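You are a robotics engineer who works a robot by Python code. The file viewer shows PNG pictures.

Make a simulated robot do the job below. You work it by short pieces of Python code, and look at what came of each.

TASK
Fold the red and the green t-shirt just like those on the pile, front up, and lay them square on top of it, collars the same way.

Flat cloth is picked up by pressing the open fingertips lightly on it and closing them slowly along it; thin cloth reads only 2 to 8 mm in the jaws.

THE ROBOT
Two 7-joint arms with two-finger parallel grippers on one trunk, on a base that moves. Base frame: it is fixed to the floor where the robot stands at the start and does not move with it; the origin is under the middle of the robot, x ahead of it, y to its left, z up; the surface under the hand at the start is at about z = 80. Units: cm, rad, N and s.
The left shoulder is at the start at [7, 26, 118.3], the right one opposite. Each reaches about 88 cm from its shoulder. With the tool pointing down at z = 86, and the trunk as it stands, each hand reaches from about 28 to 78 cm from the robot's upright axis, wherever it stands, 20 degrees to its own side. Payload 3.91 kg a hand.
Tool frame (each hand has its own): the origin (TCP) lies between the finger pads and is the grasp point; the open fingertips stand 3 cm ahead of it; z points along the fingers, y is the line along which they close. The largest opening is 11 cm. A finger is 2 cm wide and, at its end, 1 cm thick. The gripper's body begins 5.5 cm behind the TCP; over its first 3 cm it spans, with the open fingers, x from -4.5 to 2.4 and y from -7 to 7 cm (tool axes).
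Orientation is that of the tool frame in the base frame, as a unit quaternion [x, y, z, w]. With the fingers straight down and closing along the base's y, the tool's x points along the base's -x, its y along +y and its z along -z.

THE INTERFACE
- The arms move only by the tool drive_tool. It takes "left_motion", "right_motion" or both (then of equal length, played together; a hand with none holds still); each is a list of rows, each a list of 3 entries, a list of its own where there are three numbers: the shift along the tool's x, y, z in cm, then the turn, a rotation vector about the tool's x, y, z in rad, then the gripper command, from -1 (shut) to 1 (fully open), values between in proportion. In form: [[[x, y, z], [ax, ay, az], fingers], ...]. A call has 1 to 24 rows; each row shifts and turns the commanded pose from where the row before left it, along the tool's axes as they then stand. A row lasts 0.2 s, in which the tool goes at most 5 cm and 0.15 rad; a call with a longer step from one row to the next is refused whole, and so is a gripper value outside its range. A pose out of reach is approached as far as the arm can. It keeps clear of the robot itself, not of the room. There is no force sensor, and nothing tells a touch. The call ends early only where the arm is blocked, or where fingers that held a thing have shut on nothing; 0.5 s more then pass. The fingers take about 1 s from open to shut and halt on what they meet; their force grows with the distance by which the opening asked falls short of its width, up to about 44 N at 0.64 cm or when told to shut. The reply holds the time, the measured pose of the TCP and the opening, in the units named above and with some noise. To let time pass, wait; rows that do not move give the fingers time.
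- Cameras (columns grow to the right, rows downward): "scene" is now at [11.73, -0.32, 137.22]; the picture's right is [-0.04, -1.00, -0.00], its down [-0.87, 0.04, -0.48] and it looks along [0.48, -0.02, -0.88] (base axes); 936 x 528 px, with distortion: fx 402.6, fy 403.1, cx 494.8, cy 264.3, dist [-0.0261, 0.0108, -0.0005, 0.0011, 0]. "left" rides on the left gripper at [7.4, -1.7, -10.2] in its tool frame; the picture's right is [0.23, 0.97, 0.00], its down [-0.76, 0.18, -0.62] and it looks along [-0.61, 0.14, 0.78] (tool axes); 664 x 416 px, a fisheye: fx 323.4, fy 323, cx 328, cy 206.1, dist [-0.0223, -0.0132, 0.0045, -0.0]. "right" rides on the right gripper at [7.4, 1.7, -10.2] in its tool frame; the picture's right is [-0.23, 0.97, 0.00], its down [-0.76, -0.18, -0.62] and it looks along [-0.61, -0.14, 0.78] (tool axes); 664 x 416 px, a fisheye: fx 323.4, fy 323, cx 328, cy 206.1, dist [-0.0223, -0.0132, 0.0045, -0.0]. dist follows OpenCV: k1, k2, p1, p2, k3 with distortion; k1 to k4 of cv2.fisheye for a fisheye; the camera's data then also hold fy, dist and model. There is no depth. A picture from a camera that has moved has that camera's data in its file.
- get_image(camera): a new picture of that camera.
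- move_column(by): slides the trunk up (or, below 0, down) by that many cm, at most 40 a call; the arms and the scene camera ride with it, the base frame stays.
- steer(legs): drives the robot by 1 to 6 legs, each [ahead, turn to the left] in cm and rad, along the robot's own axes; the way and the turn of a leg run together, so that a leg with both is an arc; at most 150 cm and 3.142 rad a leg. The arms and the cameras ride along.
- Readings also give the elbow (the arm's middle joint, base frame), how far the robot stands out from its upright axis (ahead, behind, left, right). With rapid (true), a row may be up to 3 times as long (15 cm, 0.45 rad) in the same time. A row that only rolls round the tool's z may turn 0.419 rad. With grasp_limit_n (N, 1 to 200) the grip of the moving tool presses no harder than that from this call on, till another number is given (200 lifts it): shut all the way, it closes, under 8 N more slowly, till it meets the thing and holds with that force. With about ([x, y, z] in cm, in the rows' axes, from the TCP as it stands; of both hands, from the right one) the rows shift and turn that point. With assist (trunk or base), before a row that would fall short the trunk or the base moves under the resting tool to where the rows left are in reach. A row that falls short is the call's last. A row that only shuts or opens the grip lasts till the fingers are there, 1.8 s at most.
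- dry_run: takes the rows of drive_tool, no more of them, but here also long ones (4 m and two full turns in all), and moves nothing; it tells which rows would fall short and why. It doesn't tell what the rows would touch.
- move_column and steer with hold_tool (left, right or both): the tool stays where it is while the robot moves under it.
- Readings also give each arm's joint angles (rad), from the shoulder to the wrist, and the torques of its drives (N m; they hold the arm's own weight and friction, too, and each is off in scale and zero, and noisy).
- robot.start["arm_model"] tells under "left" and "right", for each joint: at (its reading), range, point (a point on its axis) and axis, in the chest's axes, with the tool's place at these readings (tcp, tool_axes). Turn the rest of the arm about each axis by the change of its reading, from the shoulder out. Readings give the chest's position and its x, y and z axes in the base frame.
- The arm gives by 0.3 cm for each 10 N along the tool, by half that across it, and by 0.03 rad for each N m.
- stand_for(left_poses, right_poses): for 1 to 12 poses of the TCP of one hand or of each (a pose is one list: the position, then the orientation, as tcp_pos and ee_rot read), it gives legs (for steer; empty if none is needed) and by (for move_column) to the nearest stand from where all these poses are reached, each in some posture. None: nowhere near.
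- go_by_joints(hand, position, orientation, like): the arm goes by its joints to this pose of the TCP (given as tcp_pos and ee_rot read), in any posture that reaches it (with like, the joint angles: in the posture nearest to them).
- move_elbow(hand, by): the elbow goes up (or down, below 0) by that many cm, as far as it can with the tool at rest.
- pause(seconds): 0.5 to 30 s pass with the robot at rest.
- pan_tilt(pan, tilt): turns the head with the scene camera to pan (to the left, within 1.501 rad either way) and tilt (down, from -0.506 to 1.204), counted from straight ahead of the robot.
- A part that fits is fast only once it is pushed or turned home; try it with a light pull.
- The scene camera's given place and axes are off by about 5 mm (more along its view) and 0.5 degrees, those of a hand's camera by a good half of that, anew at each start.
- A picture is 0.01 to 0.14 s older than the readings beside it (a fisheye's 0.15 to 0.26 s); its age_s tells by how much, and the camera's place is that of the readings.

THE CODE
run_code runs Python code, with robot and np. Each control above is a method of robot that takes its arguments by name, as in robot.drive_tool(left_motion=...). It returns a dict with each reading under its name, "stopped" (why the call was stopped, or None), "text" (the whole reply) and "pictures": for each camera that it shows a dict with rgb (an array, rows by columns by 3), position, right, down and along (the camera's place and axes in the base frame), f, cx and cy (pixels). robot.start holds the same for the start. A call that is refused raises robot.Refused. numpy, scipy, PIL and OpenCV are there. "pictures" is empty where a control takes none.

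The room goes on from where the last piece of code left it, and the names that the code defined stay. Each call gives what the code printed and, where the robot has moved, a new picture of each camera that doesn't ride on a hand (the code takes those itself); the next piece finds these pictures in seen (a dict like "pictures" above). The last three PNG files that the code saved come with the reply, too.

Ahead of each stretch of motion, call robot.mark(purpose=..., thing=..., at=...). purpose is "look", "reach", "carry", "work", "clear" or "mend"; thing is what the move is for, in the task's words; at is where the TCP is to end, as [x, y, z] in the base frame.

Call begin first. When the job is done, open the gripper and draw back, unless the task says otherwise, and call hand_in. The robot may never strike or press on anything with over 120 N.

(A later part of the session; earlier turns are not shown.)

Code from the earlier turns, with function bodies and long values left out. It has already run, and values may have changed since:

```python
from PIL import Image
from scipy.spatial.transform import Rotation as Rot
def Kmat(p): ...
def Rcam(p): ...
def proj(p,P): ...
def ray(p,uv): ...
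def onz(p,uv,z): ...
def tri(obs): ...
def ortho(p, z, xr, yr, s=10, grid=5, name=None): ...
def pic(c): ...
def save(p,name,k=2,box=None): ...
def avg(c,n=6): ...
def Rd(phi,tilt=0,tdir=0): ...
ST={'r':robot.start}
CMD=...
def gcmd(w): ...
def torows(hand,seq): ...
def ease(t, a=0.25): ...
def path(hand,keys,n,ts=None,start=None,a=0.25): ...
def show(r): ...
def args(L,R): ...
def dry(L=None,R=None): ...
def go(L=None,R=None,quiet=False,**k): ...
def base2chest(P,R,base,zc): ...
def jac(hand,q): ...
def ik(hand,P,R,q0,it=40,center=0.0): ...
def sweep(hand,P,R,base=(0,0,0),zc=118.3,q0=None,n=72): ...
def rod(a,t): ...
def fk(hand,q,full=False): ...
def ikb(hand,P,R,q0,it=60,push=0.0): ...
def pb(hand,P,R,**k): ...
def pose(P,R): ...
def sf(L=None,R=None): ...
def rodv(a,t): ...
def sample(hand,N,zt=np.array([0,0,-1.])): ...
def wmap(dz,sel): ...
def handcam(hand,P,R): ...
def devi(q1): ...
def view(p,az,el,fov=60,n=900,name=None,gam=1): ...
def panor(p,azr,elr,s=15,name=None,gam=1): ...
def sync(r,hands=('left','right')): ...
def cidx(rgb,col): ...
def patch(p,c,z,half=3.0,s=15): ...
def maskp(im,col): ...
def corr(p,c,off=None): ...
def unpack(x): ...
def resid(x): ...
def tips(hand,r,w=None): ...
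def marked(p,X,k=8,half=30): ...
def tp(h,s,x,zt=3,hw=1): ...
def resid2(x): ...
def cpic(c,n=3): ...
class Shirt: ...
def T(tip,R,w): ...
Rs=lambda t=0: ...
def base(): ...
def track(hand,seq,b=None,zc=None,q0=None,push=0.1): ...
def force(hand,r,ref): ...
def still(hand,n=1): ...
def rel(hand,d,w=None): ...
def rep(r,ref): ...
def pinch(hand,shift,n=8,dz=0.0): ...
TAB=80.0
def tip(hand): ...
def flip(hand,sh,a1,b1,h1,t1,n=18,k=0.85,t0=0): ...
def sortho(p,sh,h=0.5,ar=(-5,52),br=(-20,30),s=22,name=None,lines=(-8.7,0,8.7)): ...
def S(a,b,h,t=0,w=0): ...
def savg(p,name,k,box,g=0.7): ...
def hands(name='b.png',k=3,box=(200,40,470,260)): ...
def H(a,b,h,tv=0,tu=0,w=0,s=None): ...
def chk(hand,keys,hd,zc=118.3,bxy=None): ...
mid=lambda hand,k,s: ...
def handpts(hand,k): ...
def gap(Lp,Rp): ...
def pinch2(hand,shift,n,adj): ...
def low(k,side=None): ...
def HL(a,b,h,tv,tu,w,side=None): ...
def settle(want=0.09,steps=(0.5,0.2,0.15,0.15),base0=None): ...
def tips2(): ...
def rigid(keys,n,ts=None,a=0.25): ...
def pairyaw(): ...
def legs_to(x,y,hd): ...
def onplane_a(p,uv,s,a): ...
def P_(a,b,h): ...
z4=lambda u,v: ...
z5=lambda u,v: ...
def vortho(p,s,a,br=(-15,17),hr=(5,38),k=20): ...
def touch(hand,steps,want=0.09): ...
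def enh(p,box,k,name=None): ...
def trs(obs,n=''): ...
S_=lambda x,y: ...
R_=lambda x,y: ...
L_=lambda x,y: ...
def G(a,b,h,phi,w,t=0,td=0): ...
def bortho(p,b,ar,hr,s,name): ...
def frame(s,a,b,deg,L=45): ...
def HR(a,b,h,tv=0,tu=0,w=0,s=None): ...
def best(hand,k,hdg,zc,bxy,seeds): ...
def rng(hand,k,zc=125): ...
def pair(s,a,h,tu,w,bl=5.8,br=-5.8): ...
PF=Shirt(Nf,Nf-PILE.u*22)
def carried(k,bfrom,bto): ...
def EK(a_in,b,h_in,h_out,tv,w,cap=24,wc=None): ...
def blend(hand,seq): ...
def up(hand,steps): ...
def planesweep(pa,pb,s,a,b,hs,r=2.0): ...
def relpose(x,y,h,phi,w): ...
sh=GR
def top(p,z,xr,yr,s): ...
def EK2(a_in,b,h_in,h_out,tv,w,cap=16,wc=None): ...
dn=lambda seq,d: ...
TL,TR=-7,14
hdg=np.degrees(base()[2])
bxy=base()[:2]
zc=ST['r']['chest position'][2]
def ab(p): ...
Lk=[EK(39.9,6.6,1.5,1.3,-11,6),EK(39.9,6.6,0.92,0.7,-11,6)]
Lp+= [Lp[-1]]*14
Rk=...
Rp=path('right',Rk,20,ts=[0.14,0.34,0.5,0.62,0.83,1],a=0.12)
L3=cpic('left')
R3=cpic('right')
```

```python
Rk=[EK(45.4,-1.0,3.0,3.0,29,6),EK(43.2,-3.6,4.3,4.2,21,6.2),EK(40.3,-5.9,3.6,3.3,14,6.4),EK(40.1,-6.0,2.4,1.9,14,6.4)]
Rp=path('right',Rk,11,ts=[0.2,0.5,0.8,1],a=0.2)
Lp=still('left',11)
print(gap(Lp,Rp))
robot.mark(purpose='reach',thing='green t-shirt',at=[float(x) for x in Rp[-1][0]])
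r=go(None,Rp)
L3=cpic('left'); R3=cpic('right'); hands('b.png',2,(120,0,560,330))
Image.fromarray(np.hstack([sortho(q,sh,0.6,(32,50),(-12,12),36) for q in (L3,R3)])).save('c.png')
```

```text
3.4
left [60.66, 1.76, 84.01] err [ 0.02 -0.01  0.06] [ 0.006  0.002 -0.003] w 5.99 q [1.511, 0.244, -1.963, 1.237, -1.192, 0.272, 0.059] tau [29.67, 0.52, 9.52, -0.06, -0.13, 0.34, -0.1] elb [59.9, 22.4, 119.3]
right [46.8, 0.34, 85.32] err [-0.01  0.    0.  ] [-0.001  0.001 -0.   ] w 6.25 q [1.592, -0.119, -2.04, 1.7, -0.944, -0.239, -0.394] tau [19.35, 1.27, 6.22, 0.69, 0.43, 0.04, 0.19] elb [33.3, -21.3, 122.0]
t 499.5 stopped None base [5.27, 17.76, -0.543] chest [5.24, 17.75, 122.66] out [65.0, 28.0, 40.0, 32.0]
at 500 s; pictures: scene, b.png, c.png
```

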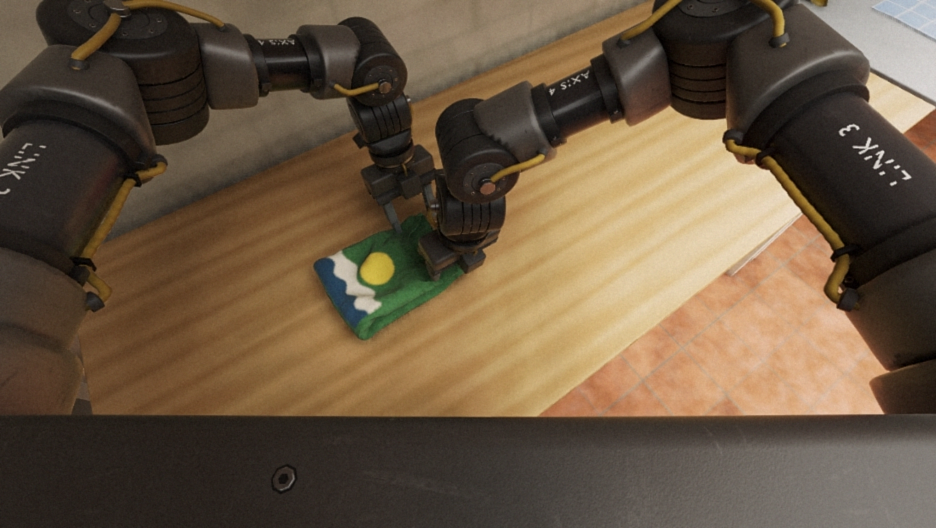

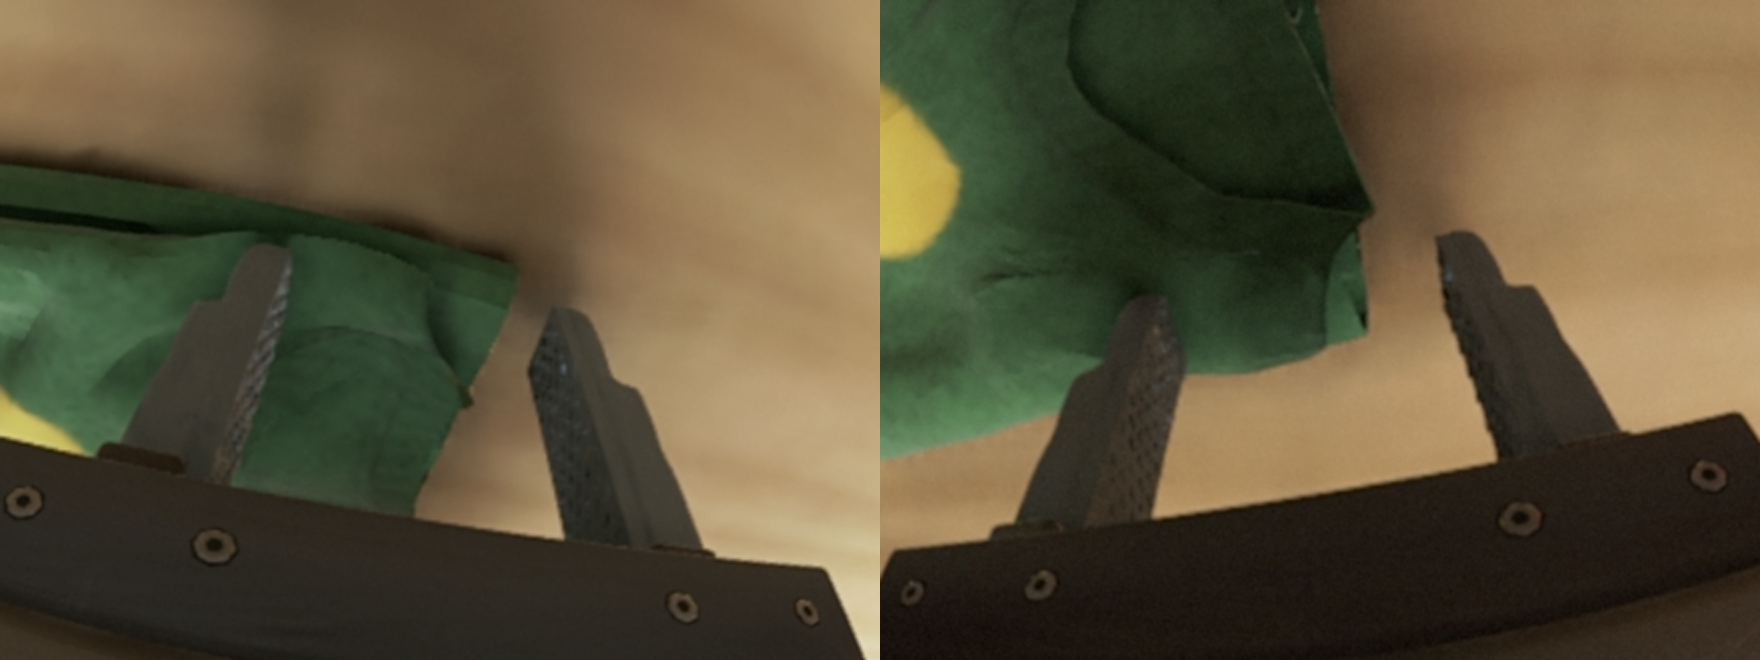

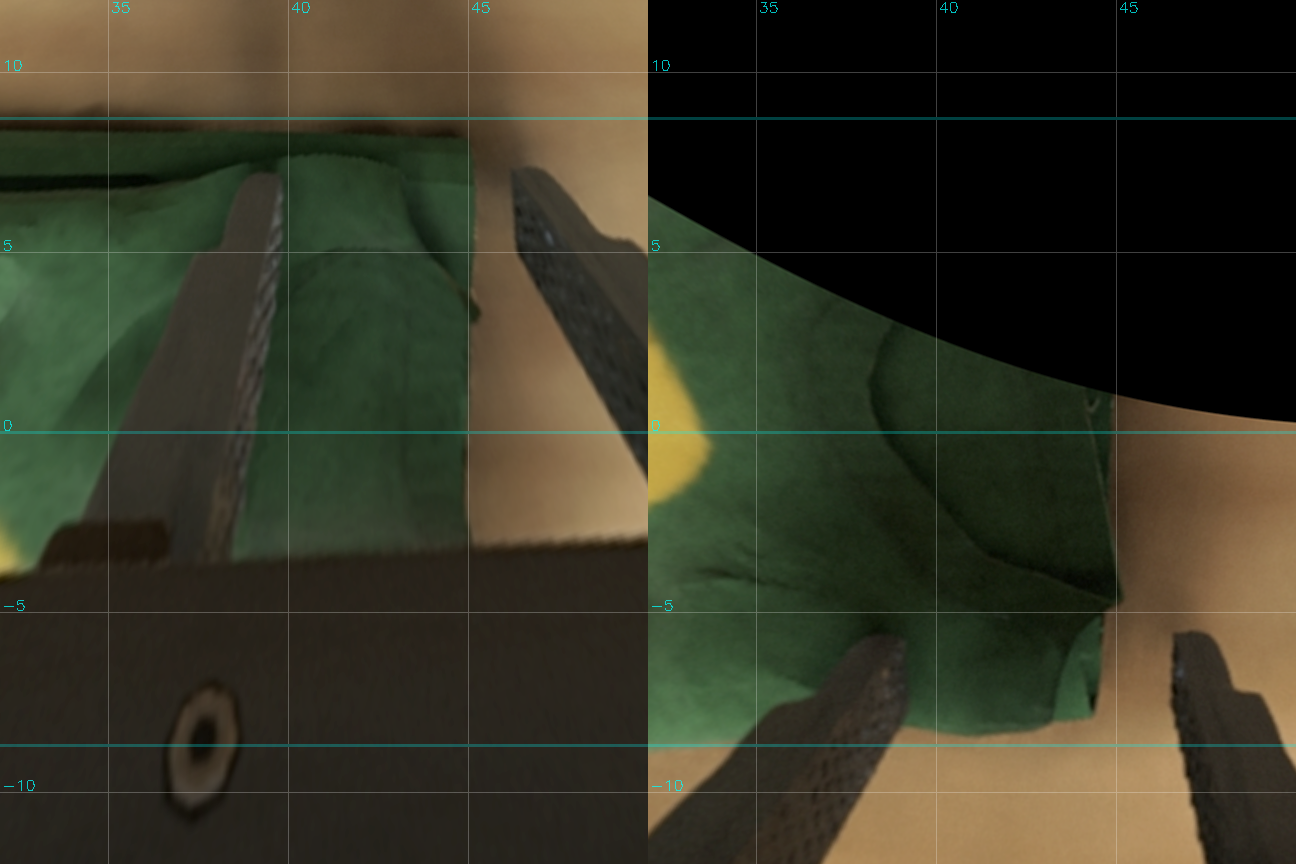

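```python
TL=-9
kL=lambda w,wc=None:EK(39.9,6.6,0.86,0.03,TL,w,wc=wc)
kR=lambda w,wc=None:EK(40.0,-6.0,0.78,0.03,TR,w,wc=wc)
Lp=path('left',[kL(6.3)],5); Rp=path('right',[kR(6.3)],5)
ws=[5.9,5.4,4.9,4.4,3.9,3.4]
Lp+=[kL(w) for w in ws]; Rp+=[kR(w) for w in ws]
Lall=Lp+[kL(w) for w in (2.9,2.4,1.9,1.4,1.0)]; Rall=Rp+[kR(w) for w in (2.9,2.4,1.9,1.4,1.0)]
print(gap(Lall,Rall)); dry(Lall,Rall)
robot.mark(purpose='reach',thing='green t-shirt',at=[float(x) for x in Rall[-1][0]])
r=go(Lp,Rp)
L3=cpic('left'); R3=cpic('right'); hands('b.png',3,(180,30,500,290))
```

```text
3.8
left_motion max step 0.22 0.074
right_motion max step 0.47 0.071
every row is in reach
left [60.46, 2.55, 83.65] err [-0.02 -0.06  0.09] [-0.001  0.003  0.   ] w 3.4 q [1.517, 0.127, -2.042, 1.11, -1.307, 0.328, 0.045] tau [29.14, 0.26, 7.89, 0.1, -0.36, 0.19, -0.21] elb [58.0, 18.5, 119.2]
right [46.73, 1.55, 83.61] err [ 0.01 -0.09  0.05] [ 0.     0.001 -0.001] w 3.37 q [1.524, -0.073, -2.03, 1.676, -0.85, -0.232, -0.468] tau [19.88, 0.69, 6.49, 1.54, 0.58, 0.06, 0.24] elb [32.5, -22.8, 119.5]
t 502.2 stopped None base [5.27, 17.76, -0.543] chest [5.23, 17.73, 122.66] out [66.0, 28.0, 36.0, 32.0]
at 502 s; pictures: scene, b.png
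```

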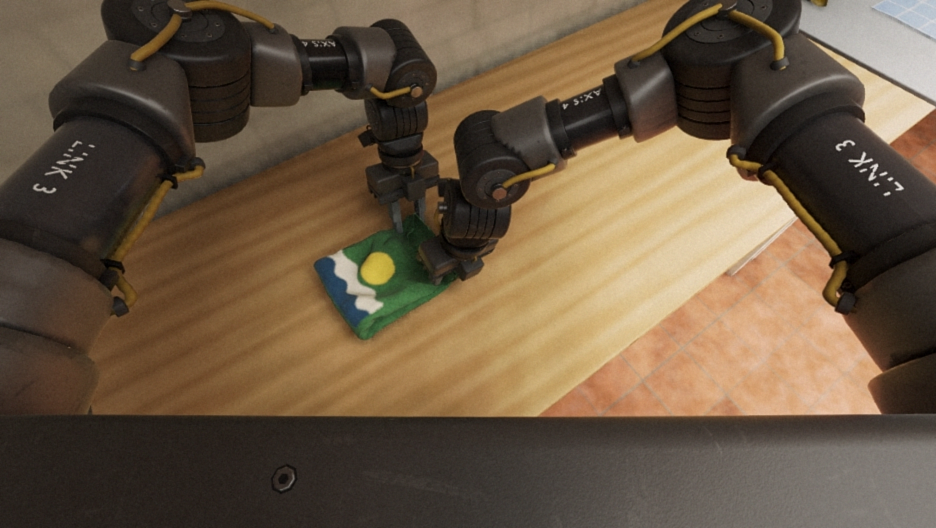

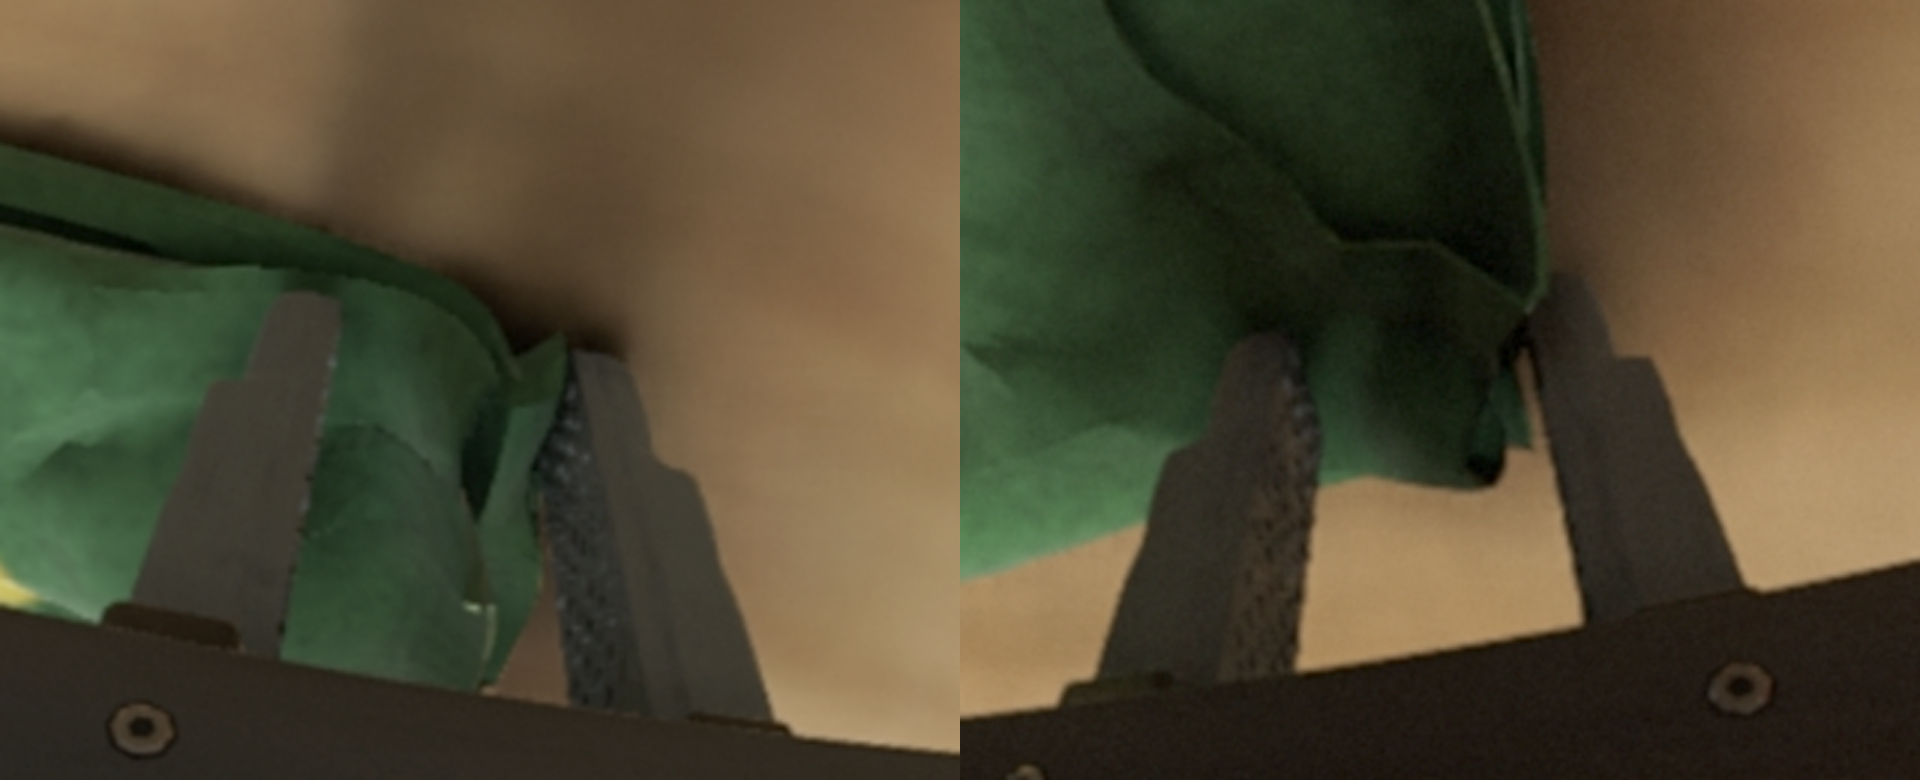

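```python
ws=(2.9,2.4,1.9,1.4,1.0)
Lp=[kL(w) for w in ws]+[kL(1.0,0.4),kL(1.0,0),kL(1.0,0)]; Rp=[kR(w) for w in ws]+[kR(1.0,0.4),kR(1.0,0),kR(1.0,0)]
r=go(Lp,Rp)
L3=cpic('left'); R3=cpic('right'); hands('b.png',3,(180,30,500,290))
P3=cpic('scene'); sortho(P3,sh,2.0,(15,55),(-16,16),24,'a.png')
```

```text
left [60.45, 3.24, 83.64] err [0.01 0.05 0.17] [ 0.005 -0.004  0.005] w 0.89 q [1.524, -0.12, -2.398, 0.833, -1.358, 0.663, -0.037] tau [28.22, -0.44, 5.45, -0.96, -0.34, 0.07, -0.09] elb [53.0, 11.4, 118.7]
right [46.64, 2.2, 83.61] err [-0.05  0.01  0.19] [ 0.004 -0.008  0.   ] w 0.55 q [1.443, 0.066, -1.983, 1.677, -0.672, -0.14, -0.607] tau [18.96, 0.26, 6.01, 1.98, 0.55, 0.32, 0.21] elb [29.9, -27.3, 116.7]
t 504.8 stopped None base [5.27, 17.76, -0.543] chest [5.19, 17.76, 122.72] out [68.0, 28.0, 32.0, 33.0]
at 506 s; pictures: scene, b.png, a.png
```

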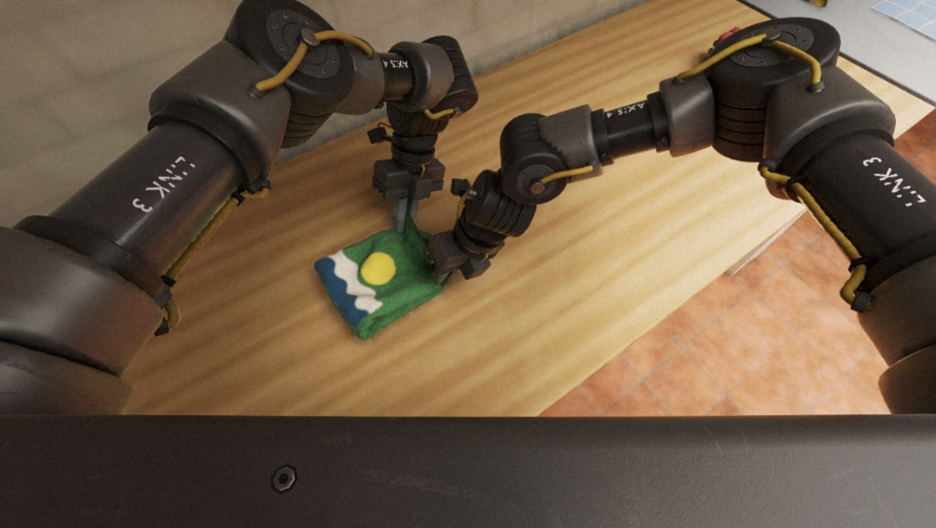

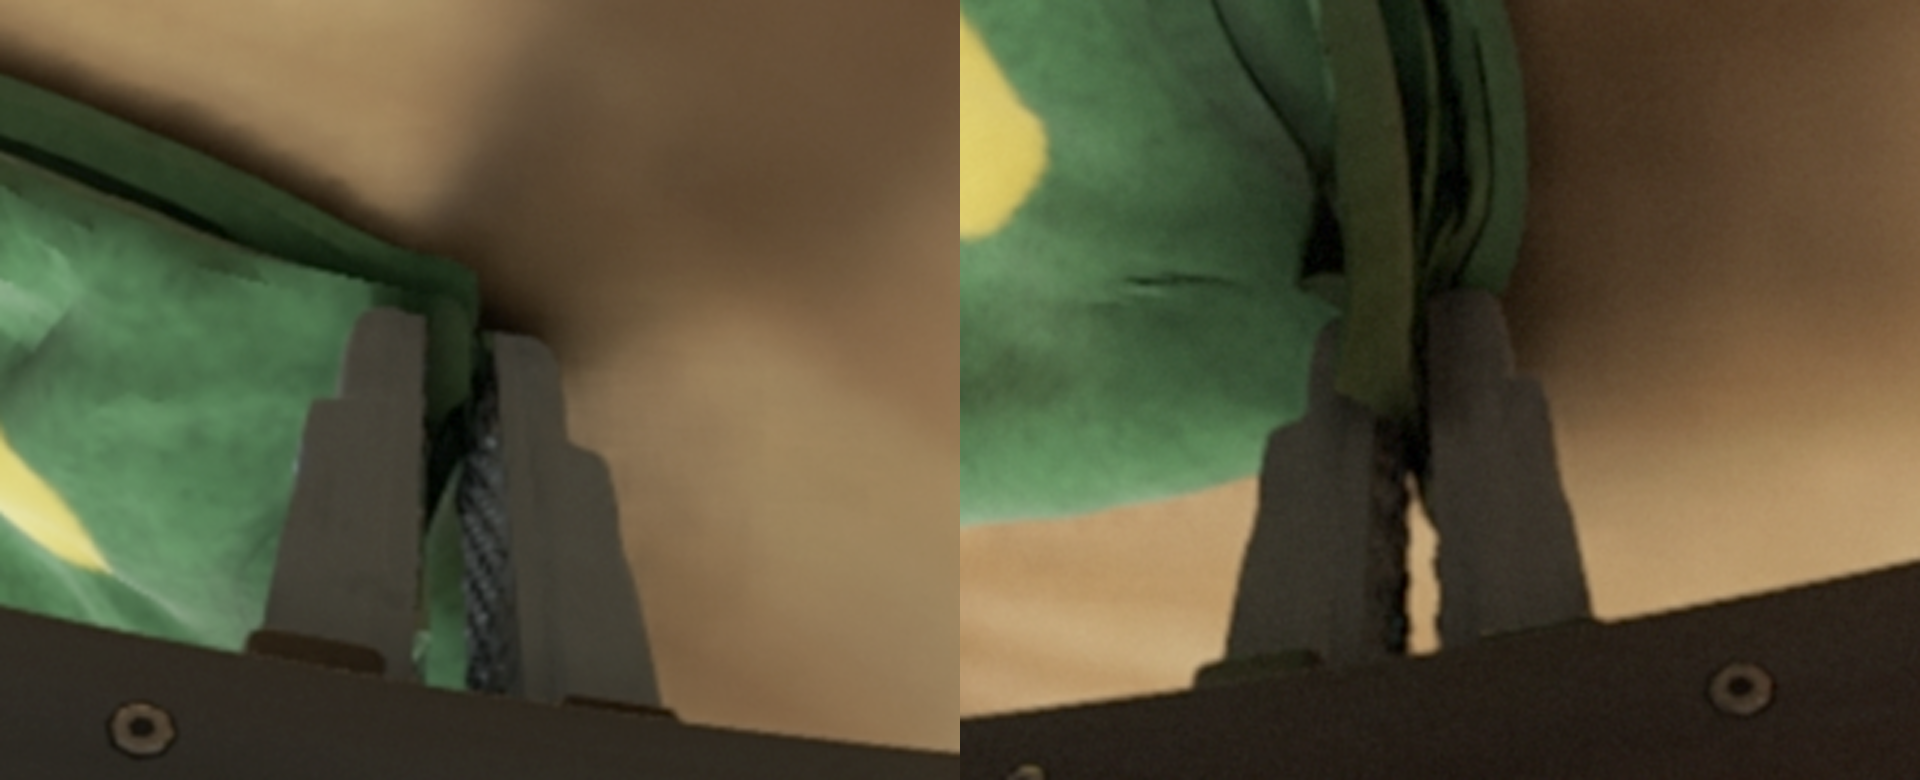

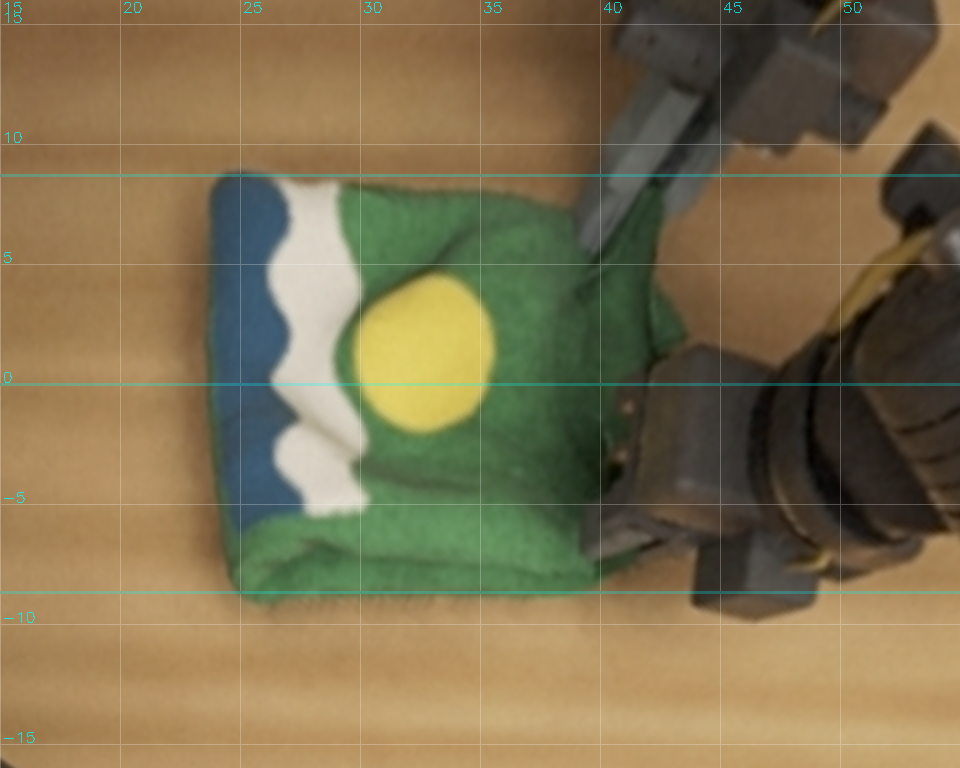

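```python
tl,tr=tips2(); M=(tl+tr)/2; print(ab(M),pairyaw())
Lp,Rp=rigid([(sh.w(40.0,0.3,4),0,-2),(sh.w(38.6,0.3,9.5),2,-7)],8)
dry(Lp,Rp)
robot.mark(purpose='carry',thing='green t-shirt',at=[float(x) for x in Rp[-1][0]])
r=go(Lp,Rp)
L3=cpic('left'); R3=cpic('right'); hands('b.png',2,(100,0,560,330))
P3=cpic('scene'); savg(P3,'a.png',4,(280,150,540,360))
```

```text
[40.41  0.3   0.76] -85.69235833683831
left_motion max step 1.47 0.026
right_motion max step 1.46 0.026
every row is in reach
left [60.43, 4.87, 92.05] err [ 0.05 -0.05  0.01] [-0.003  0.003 -0.001] w 0.81 q [1.719, -0.155, -2.55, 0.993, -1.391, 0.897, -0.002] tau [30.78, 0.9, 4.13, -2.81, -0.96, 0.23, -0.15] elb [52.5, 10.6, 125.7]
right [46.65, 3.42, 92.0] err [-0.01 -0.02  0.01] [ 0.005 -0.001 -0.   ] w 0.55 q [1.546, 0.126, -1.861, 1.778, -0.7, 0.002, -0.532] tau [20.28, 1.09, 7.97, 1.17, 1.37, 0.41, 0.19] elb [29.1, -29.3, 120.9]
t 508.7 stopped None base [5.27, 17.76, -0.543] chest [5.25, 17.75, 122.68] out [68.0, 28.0, 32.0, 34.0]
at 509 s; pictures: scene, b.png, a.png
```

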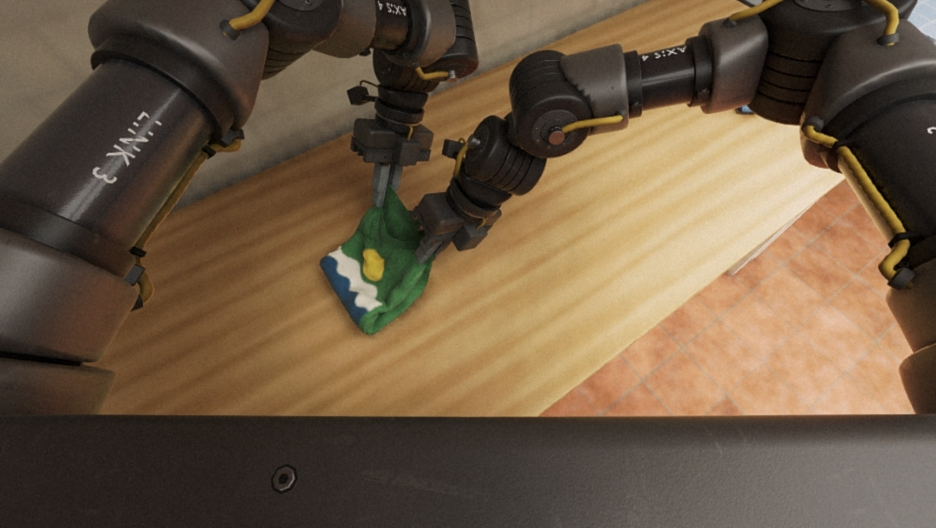

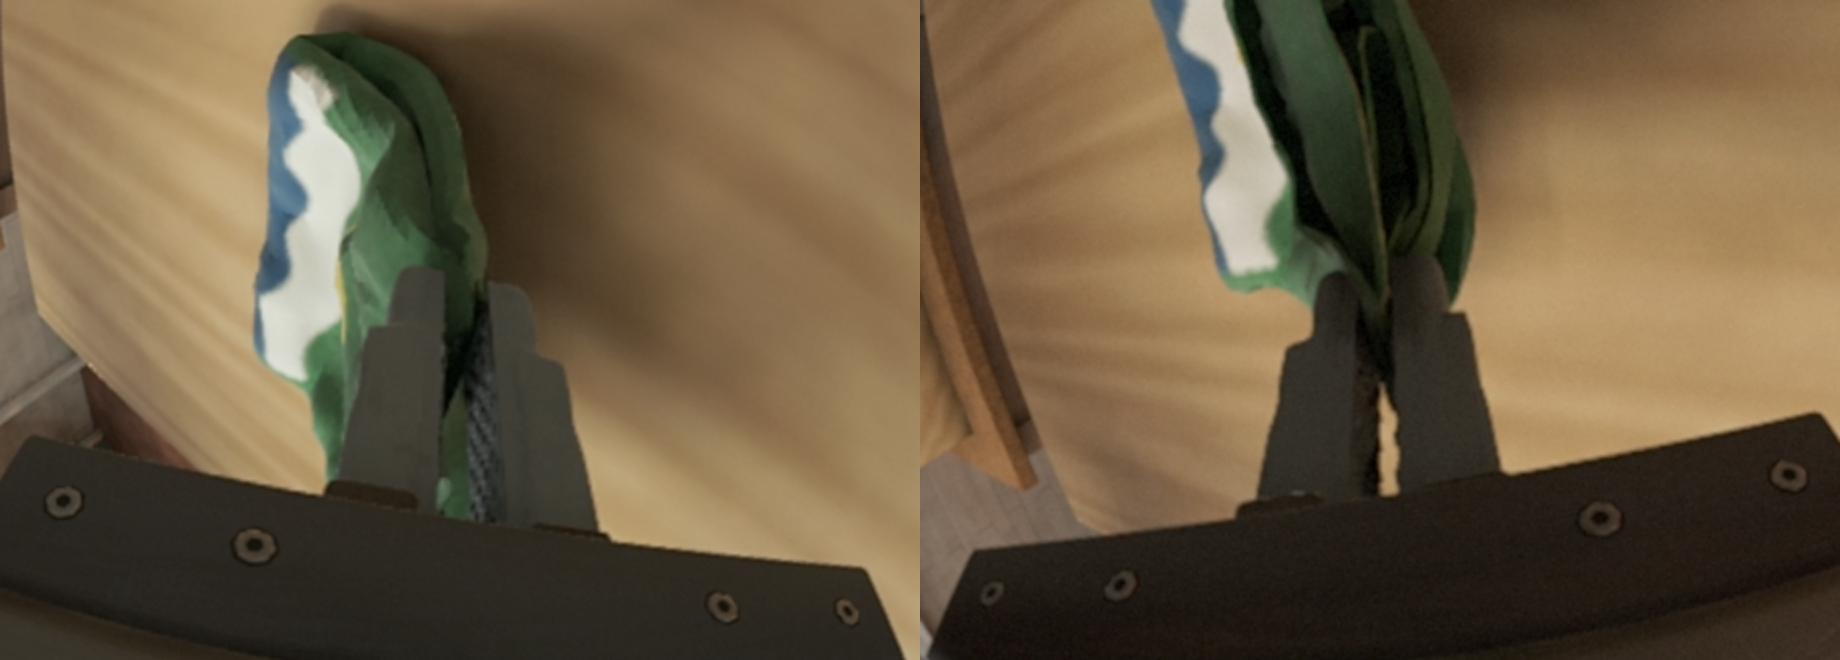

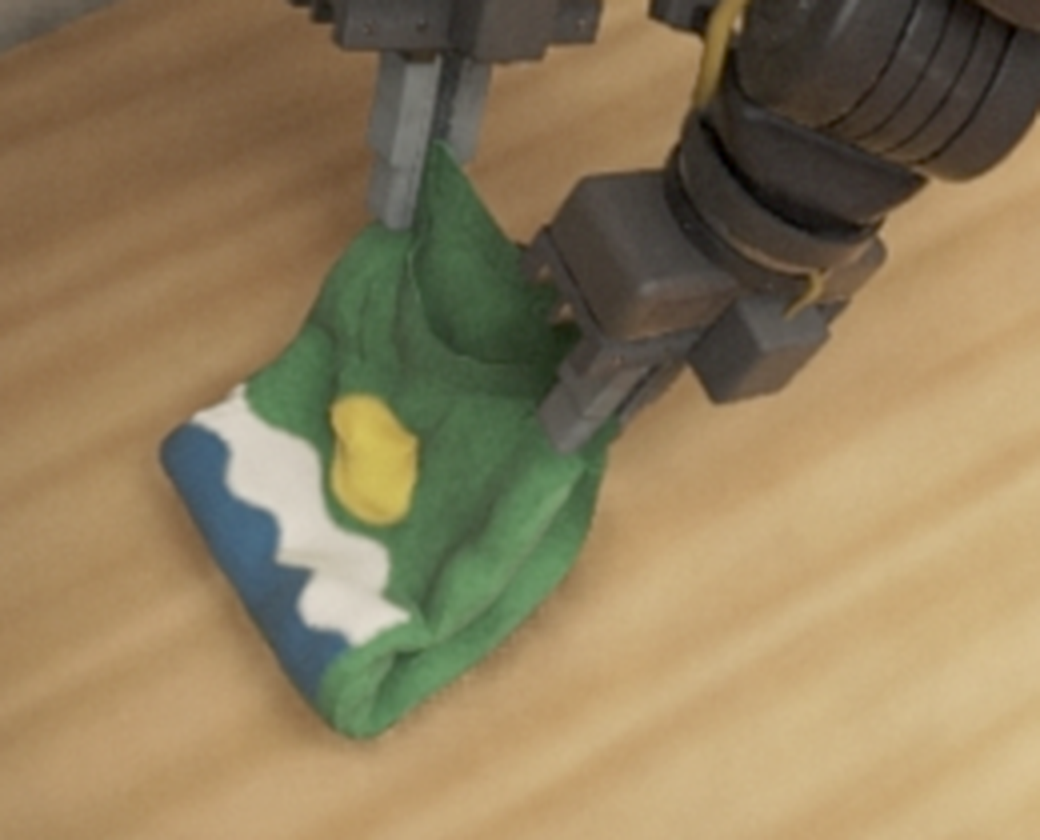

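```python
bP=(8.25,-65.5,np.radians(-23)); bN=base(); print(bN, PF.au, pairyaw())
Mt=carried((PF.w(-1.5,-0.45,30),Rot.identity(),0),bP,bN)[0]; yaw=PF.au-np.degrees(bP[2]-bN[2])-pairyaw()
print(Mt,ab(Mt),yaw)
keys=[(sh.w(36.5,0.2,15),2,0),(sh.w(37,-1,21.5),10,3),(0.5*(sh.w(37,-1,0)+Mt)*[1,1,0]+[0,0,TAB+27.5],yaw*0.55,5),(Mt,yaw,7)]
Lp,Rp=rigid(keys,24,ts=[0.15,0.34,0.66,1],a=0.2)
print(gap(Lp,Rp)); dry(Lp,Rp)
hdg=np.degrees(bN[2])
print(chk('left',Lp[::3]+[Lp[-1]],hdg,122.7,bN[:2])); print(chk('right',Rp[::3]+[Rp[-1]],hdg,122.7,bN[:2]))
# lay-down reach
sv={h:list(CMD[h]) for h in CMD}
for h,k in (('left',Lp[-1]),('right',Rp[-1])):
    c=carried(k,bN,bP); CMD[h]=[c[0]+[0,0,4],c[1],c[2]]
L2,R2=rigid([(PF.w(2.5,0.6,26.5),0,0),(PF.w(8.5,0.4,23),0,0),(PF.w(13.5,0.1,17),0,0),(PF.w(15.9,-0.15,10.7),0,0)],12)
for h in CMD: CMD[h]=sv[h]
for zc in (125,126.7,129):
    print(zc,chk('left',L2,-23,zc,bP[:2])); print(zc,chk('right',R2,-23,zc,bP[:2]))
```

```text
(5.25, 17.75, -0.543) -19.50000000000001 -83.69341308955818
[ 37.84411756  -3.0970427  110.        ] [ 46.32 -15.9   30.  ] 56.08180481395446
3.9
left_motion max step 1.98 0.068
right_motion max step 1.99 0.068
every row is in reach
0.0/0.01j3 0.0/0.05j3 0.0/0.07j3 0.0/0.13j3 0.0/0.23j3 0.0/0.37j3 0.0/0.50j3 0.0/0.58j5 0.0/0.59j4
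0.0/0.54j2 0.0/0.51j2 0.0/0.51j2 0.0/0.53j2 0.0/0.60j4 0.0/0.58j4 0.0/0.58j4 0.0/0.58j4 0.0/0.58j4
125 0.0/0.59j5 0.0/0.59j5 0.0/0.57j5 0.0/0.54j3 0.0/0.50j3 0.0/0.46j3 0.0/0.42j3 0.0/0.39j3 0.0/0.35j3 0.0/0.33j3 0.0/0.31j3 0.0/0.30j3
125 0.0/0.59j5 0.0/0.58j5 0.0/0.57j3 0.0/0.55j3 0.0/0.51j3 0.0/0.47j3 0.0/0.43j3 0.0/0.39j3 0.0/0.35j3 0.0/0.31j3 0.0/0.28j3 0.0/0.27j3
126.7 0.0/0.59j5 0.0/0.59j5 0.0/0.57j5 0.0/0.54j3 0.0/0.50j3 0.0/0.46j3 0.0/0.42j3 0.0/0.39j3 0.0/0.36j3 0.0/0.33j3 0.0/0.30j3 0.0/0.29j3
126.7 0.0/0.59j5 0.0/0.58j5 0.0/0.57j3 0.0/0.55j3 0.0/0.51j3 0.0/0.47j3 0.0/0.43j3 0.0/0.39j3 0.0/0.35j3 0.0/0.30j3 0.0/0.27j3 0.0/0.26j3
129 0.0/0.58j4 0.0/0.58j5 0.0/0.56j5 0.0/0.54j3 0.0/0.50j3 0.0/0.46j3 0.0/0.43j3 0.0/0.39j3 0.0/0.36j3 0.0/0.32j3 0.0/0.29j3 0.0/0.28j3
129 0.0/0.58j4 0.0/0.58j5 0.0/0.57j3 0.0/0.54j3 0.0/0.51j3 0.0/0.47j3 0.0/0.43j3 0.0/0.39j3 0.0/0.35j3 0.0/0.29j3 0.0/0.25j3 0.0/0.23j3
at 509 s; pictures: scene
```

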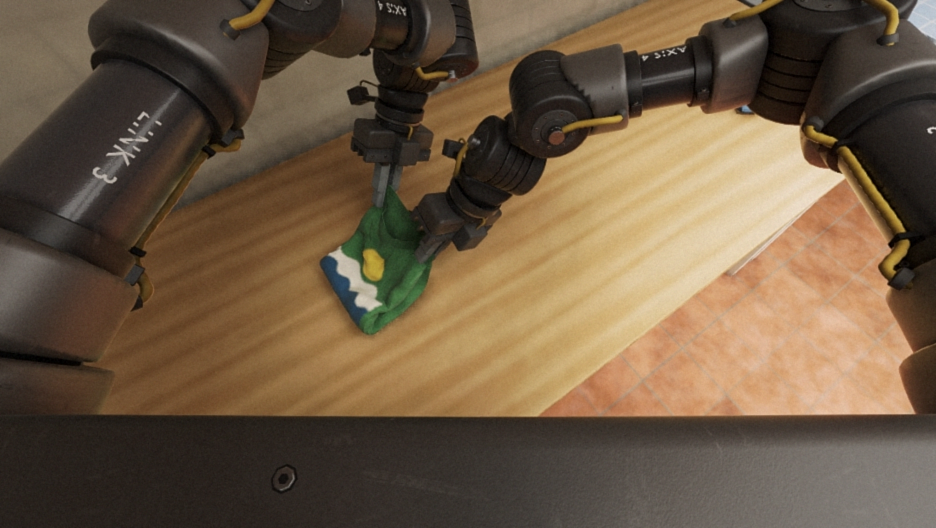

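```python
Mt[2]=TAB+33
keys=[(sh.w(36.5,0.2,15),2,0),(sh.w(37,-1,22),10,3),(0.5*(sh.w(37,-1,0)+Mt)*[1,1,0]+[0,0,TAB+29.5],yaw*0.55,5),(Mt,yaw,7)]
Lp,Rp=rigid(keys,22,ts=[0.15,0.34,0.66,1],a=0.2)
print(gap(Lp,Rp)); dry(Lp,Rp)
robot.mark(purpose='carry',thing='green t-shirt',at=[float(x) for x in Rp[-1][0]])
r=go(Lp,Rp)
L3=cpic('left'); R3=cpic('right'); hands('b.png',2,(100,0,560,330))
P3=cpic('scene'); savg(P3,'a.png',3,(330,60,660,420))
```

```text
3.9
left_motion max step 2.26 0.074
right_motion max step 2.31 0.074
every row is in reach
left [42.08, 2.25, 115.75] err [ 0.03 -0.08  0.04] [0.003 0.003 0.001] w 0.78 q [2.086, 0.305, -1.7, 1.874, -1.171, 0.871, 1.834] tau [23.01, 1.91, 10.37, -1.36, 0.1, 0.55, -0.11] elb [56.8, 26.7, 140.6]
right [35.67, -9.98, 115.65] err [ 0.04 -0.1  -0.01] [ 0.    -0.002 -0.001] w 0.52 q [2.171, 0.356, -1.873, 1.892, -0.986, 0.922, -1.408] tau [18.24, 1.2, 6.36, -2.08, 0.63, 0.51, 0.1] elb [18.4, -32.9, 142.5]
t 513.4 stopped None base [5.27, 17.76, -0.543] chest [5.24, 17.71, 122.68] out [54.0, 28.0, 40.0, 43.0]
at 515 s; pictures: scene, b.png, a.png
```

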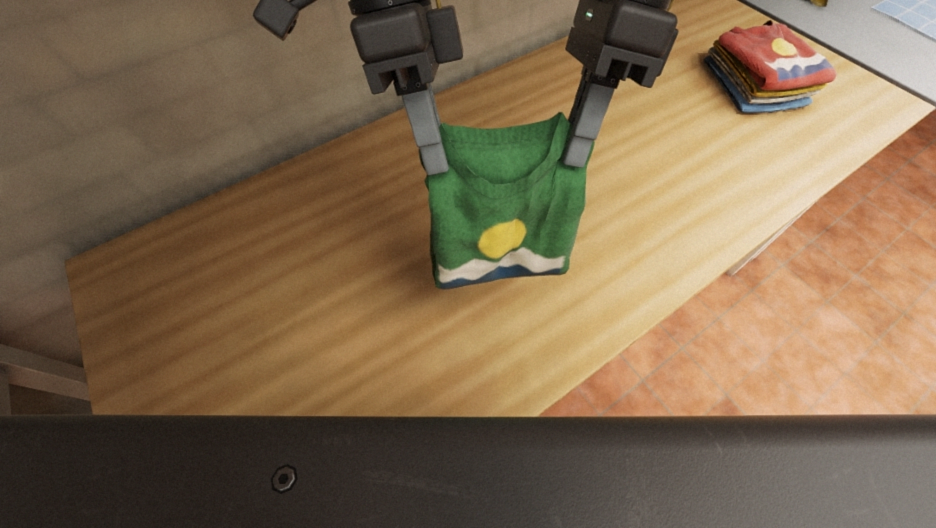

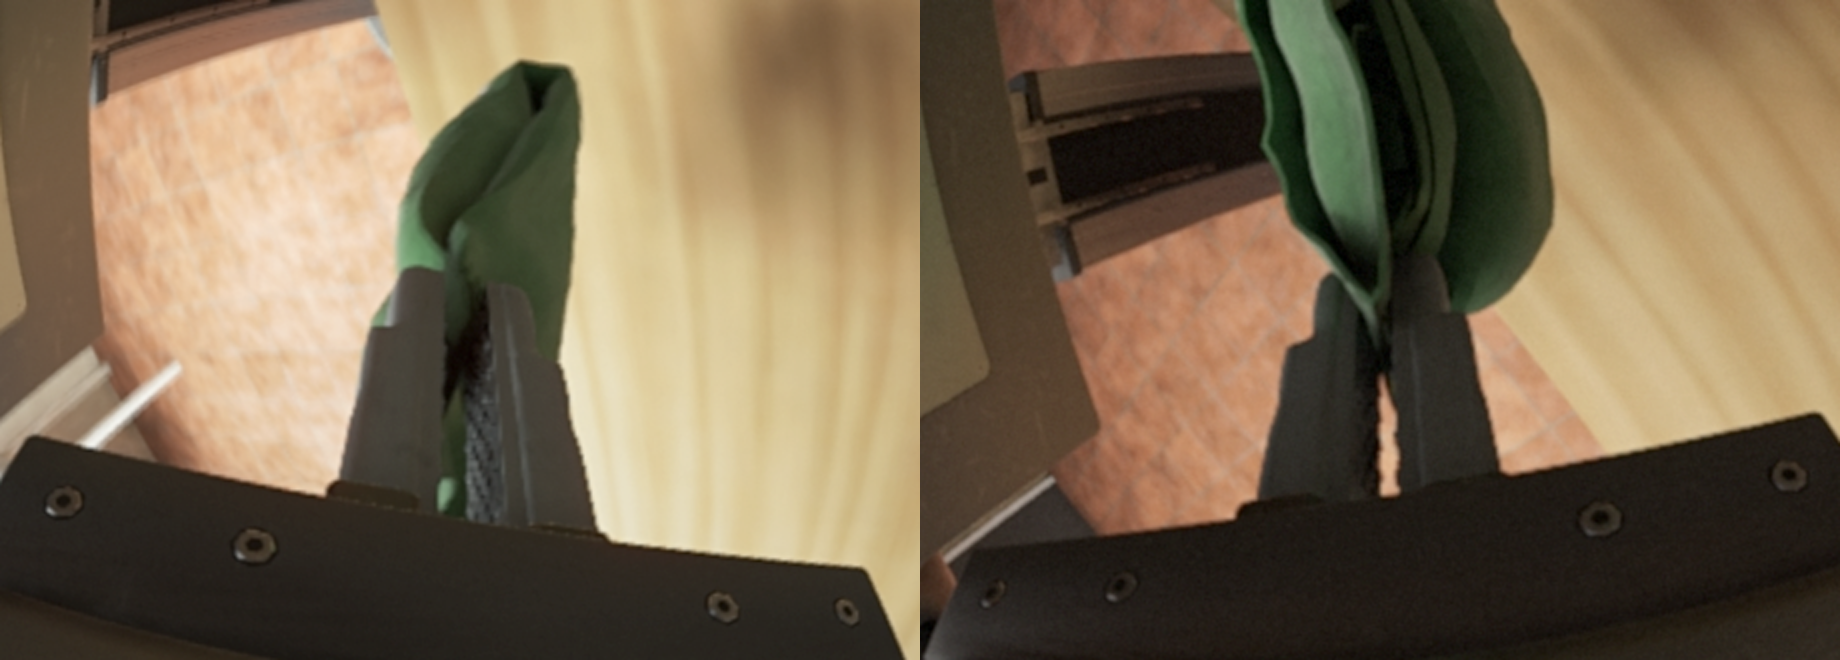

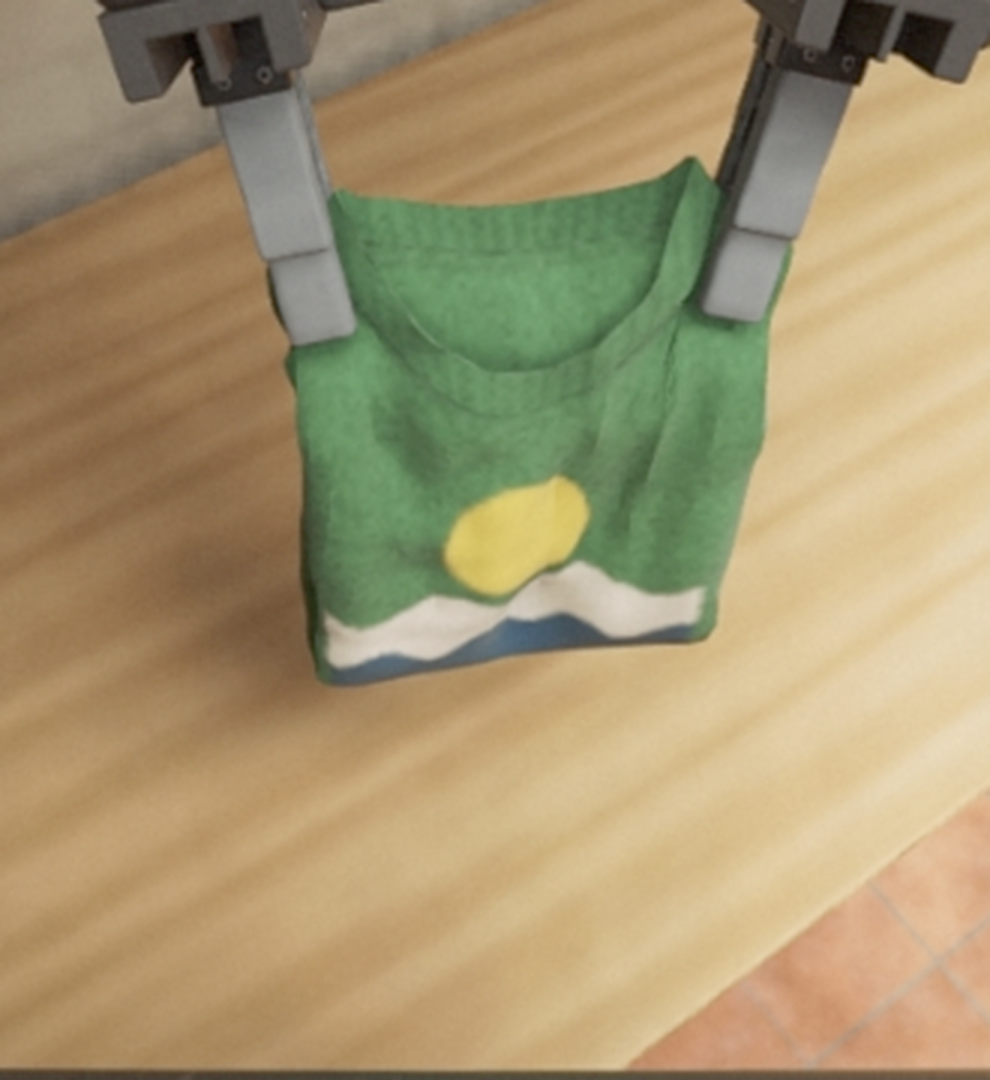

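```python
lg=legs_to(8.0,-65.5,np.radians(-23)); lg[1][0]*=0.985; print(lg)
robot.mark(purpose='carry',thing='green t-shirt',at=[float(x) for x in carried(CMD['right'],base(),bP)[0]])
r=robot.steer(legs=lg); sync(r); show(r)
P3=cpic('scene'); L3=cpic('left'); R3=cpic('right')
sh=PF; u3=np.r_[sh.u,0]; v3=np.r_[sh.v,0]
tl,tr=tips2(); print(ab(tl),ab(tr),pairyaw())
savg(L3,'a.png',2,(0,0,664,416)); savg(R3,'b.png',2,(0,0,664,416))
```

```text
[[0, -0.9946393926023719], [82.00692435021875, 0], [0, 1.1362136646436762]]
left [47.48, -74.42, 115.68] err [0. 0. 0.] [0. 0. 0.] w 0.78 q [2.084, 0.307, -1.698, 1.876, -1.173, 0.866, 1.838] tau [24.04, 1.63, 10.51, -2.09, 0.15, 0.55, -0.08] elb [57.9, -47.8, 140.5]
right [43.22, -87.57, 115.65] err [0. 0. 0.] [0. 0. 0.] w 0.52 q [2.171, 0.354, -1.873, 1.89, -0.988, 0.923, -1.415] tau [18.14, 1.48, 6.44, -2.5, 0.65, 0.57, 0.15] elb [30.2, -113.1, 142.6]
t 524.9 stopped None base [8.42, -65.23, -0.372] chest [8.56, -65.47, 122.68] out [54.0, 28.0, 40.0, 43.0]
[-1.28  7.1  32.97] [-0.92 -5.52 32.99] -17.84332787124268
at 526 s; pictures: scene, a.png, b.png
```

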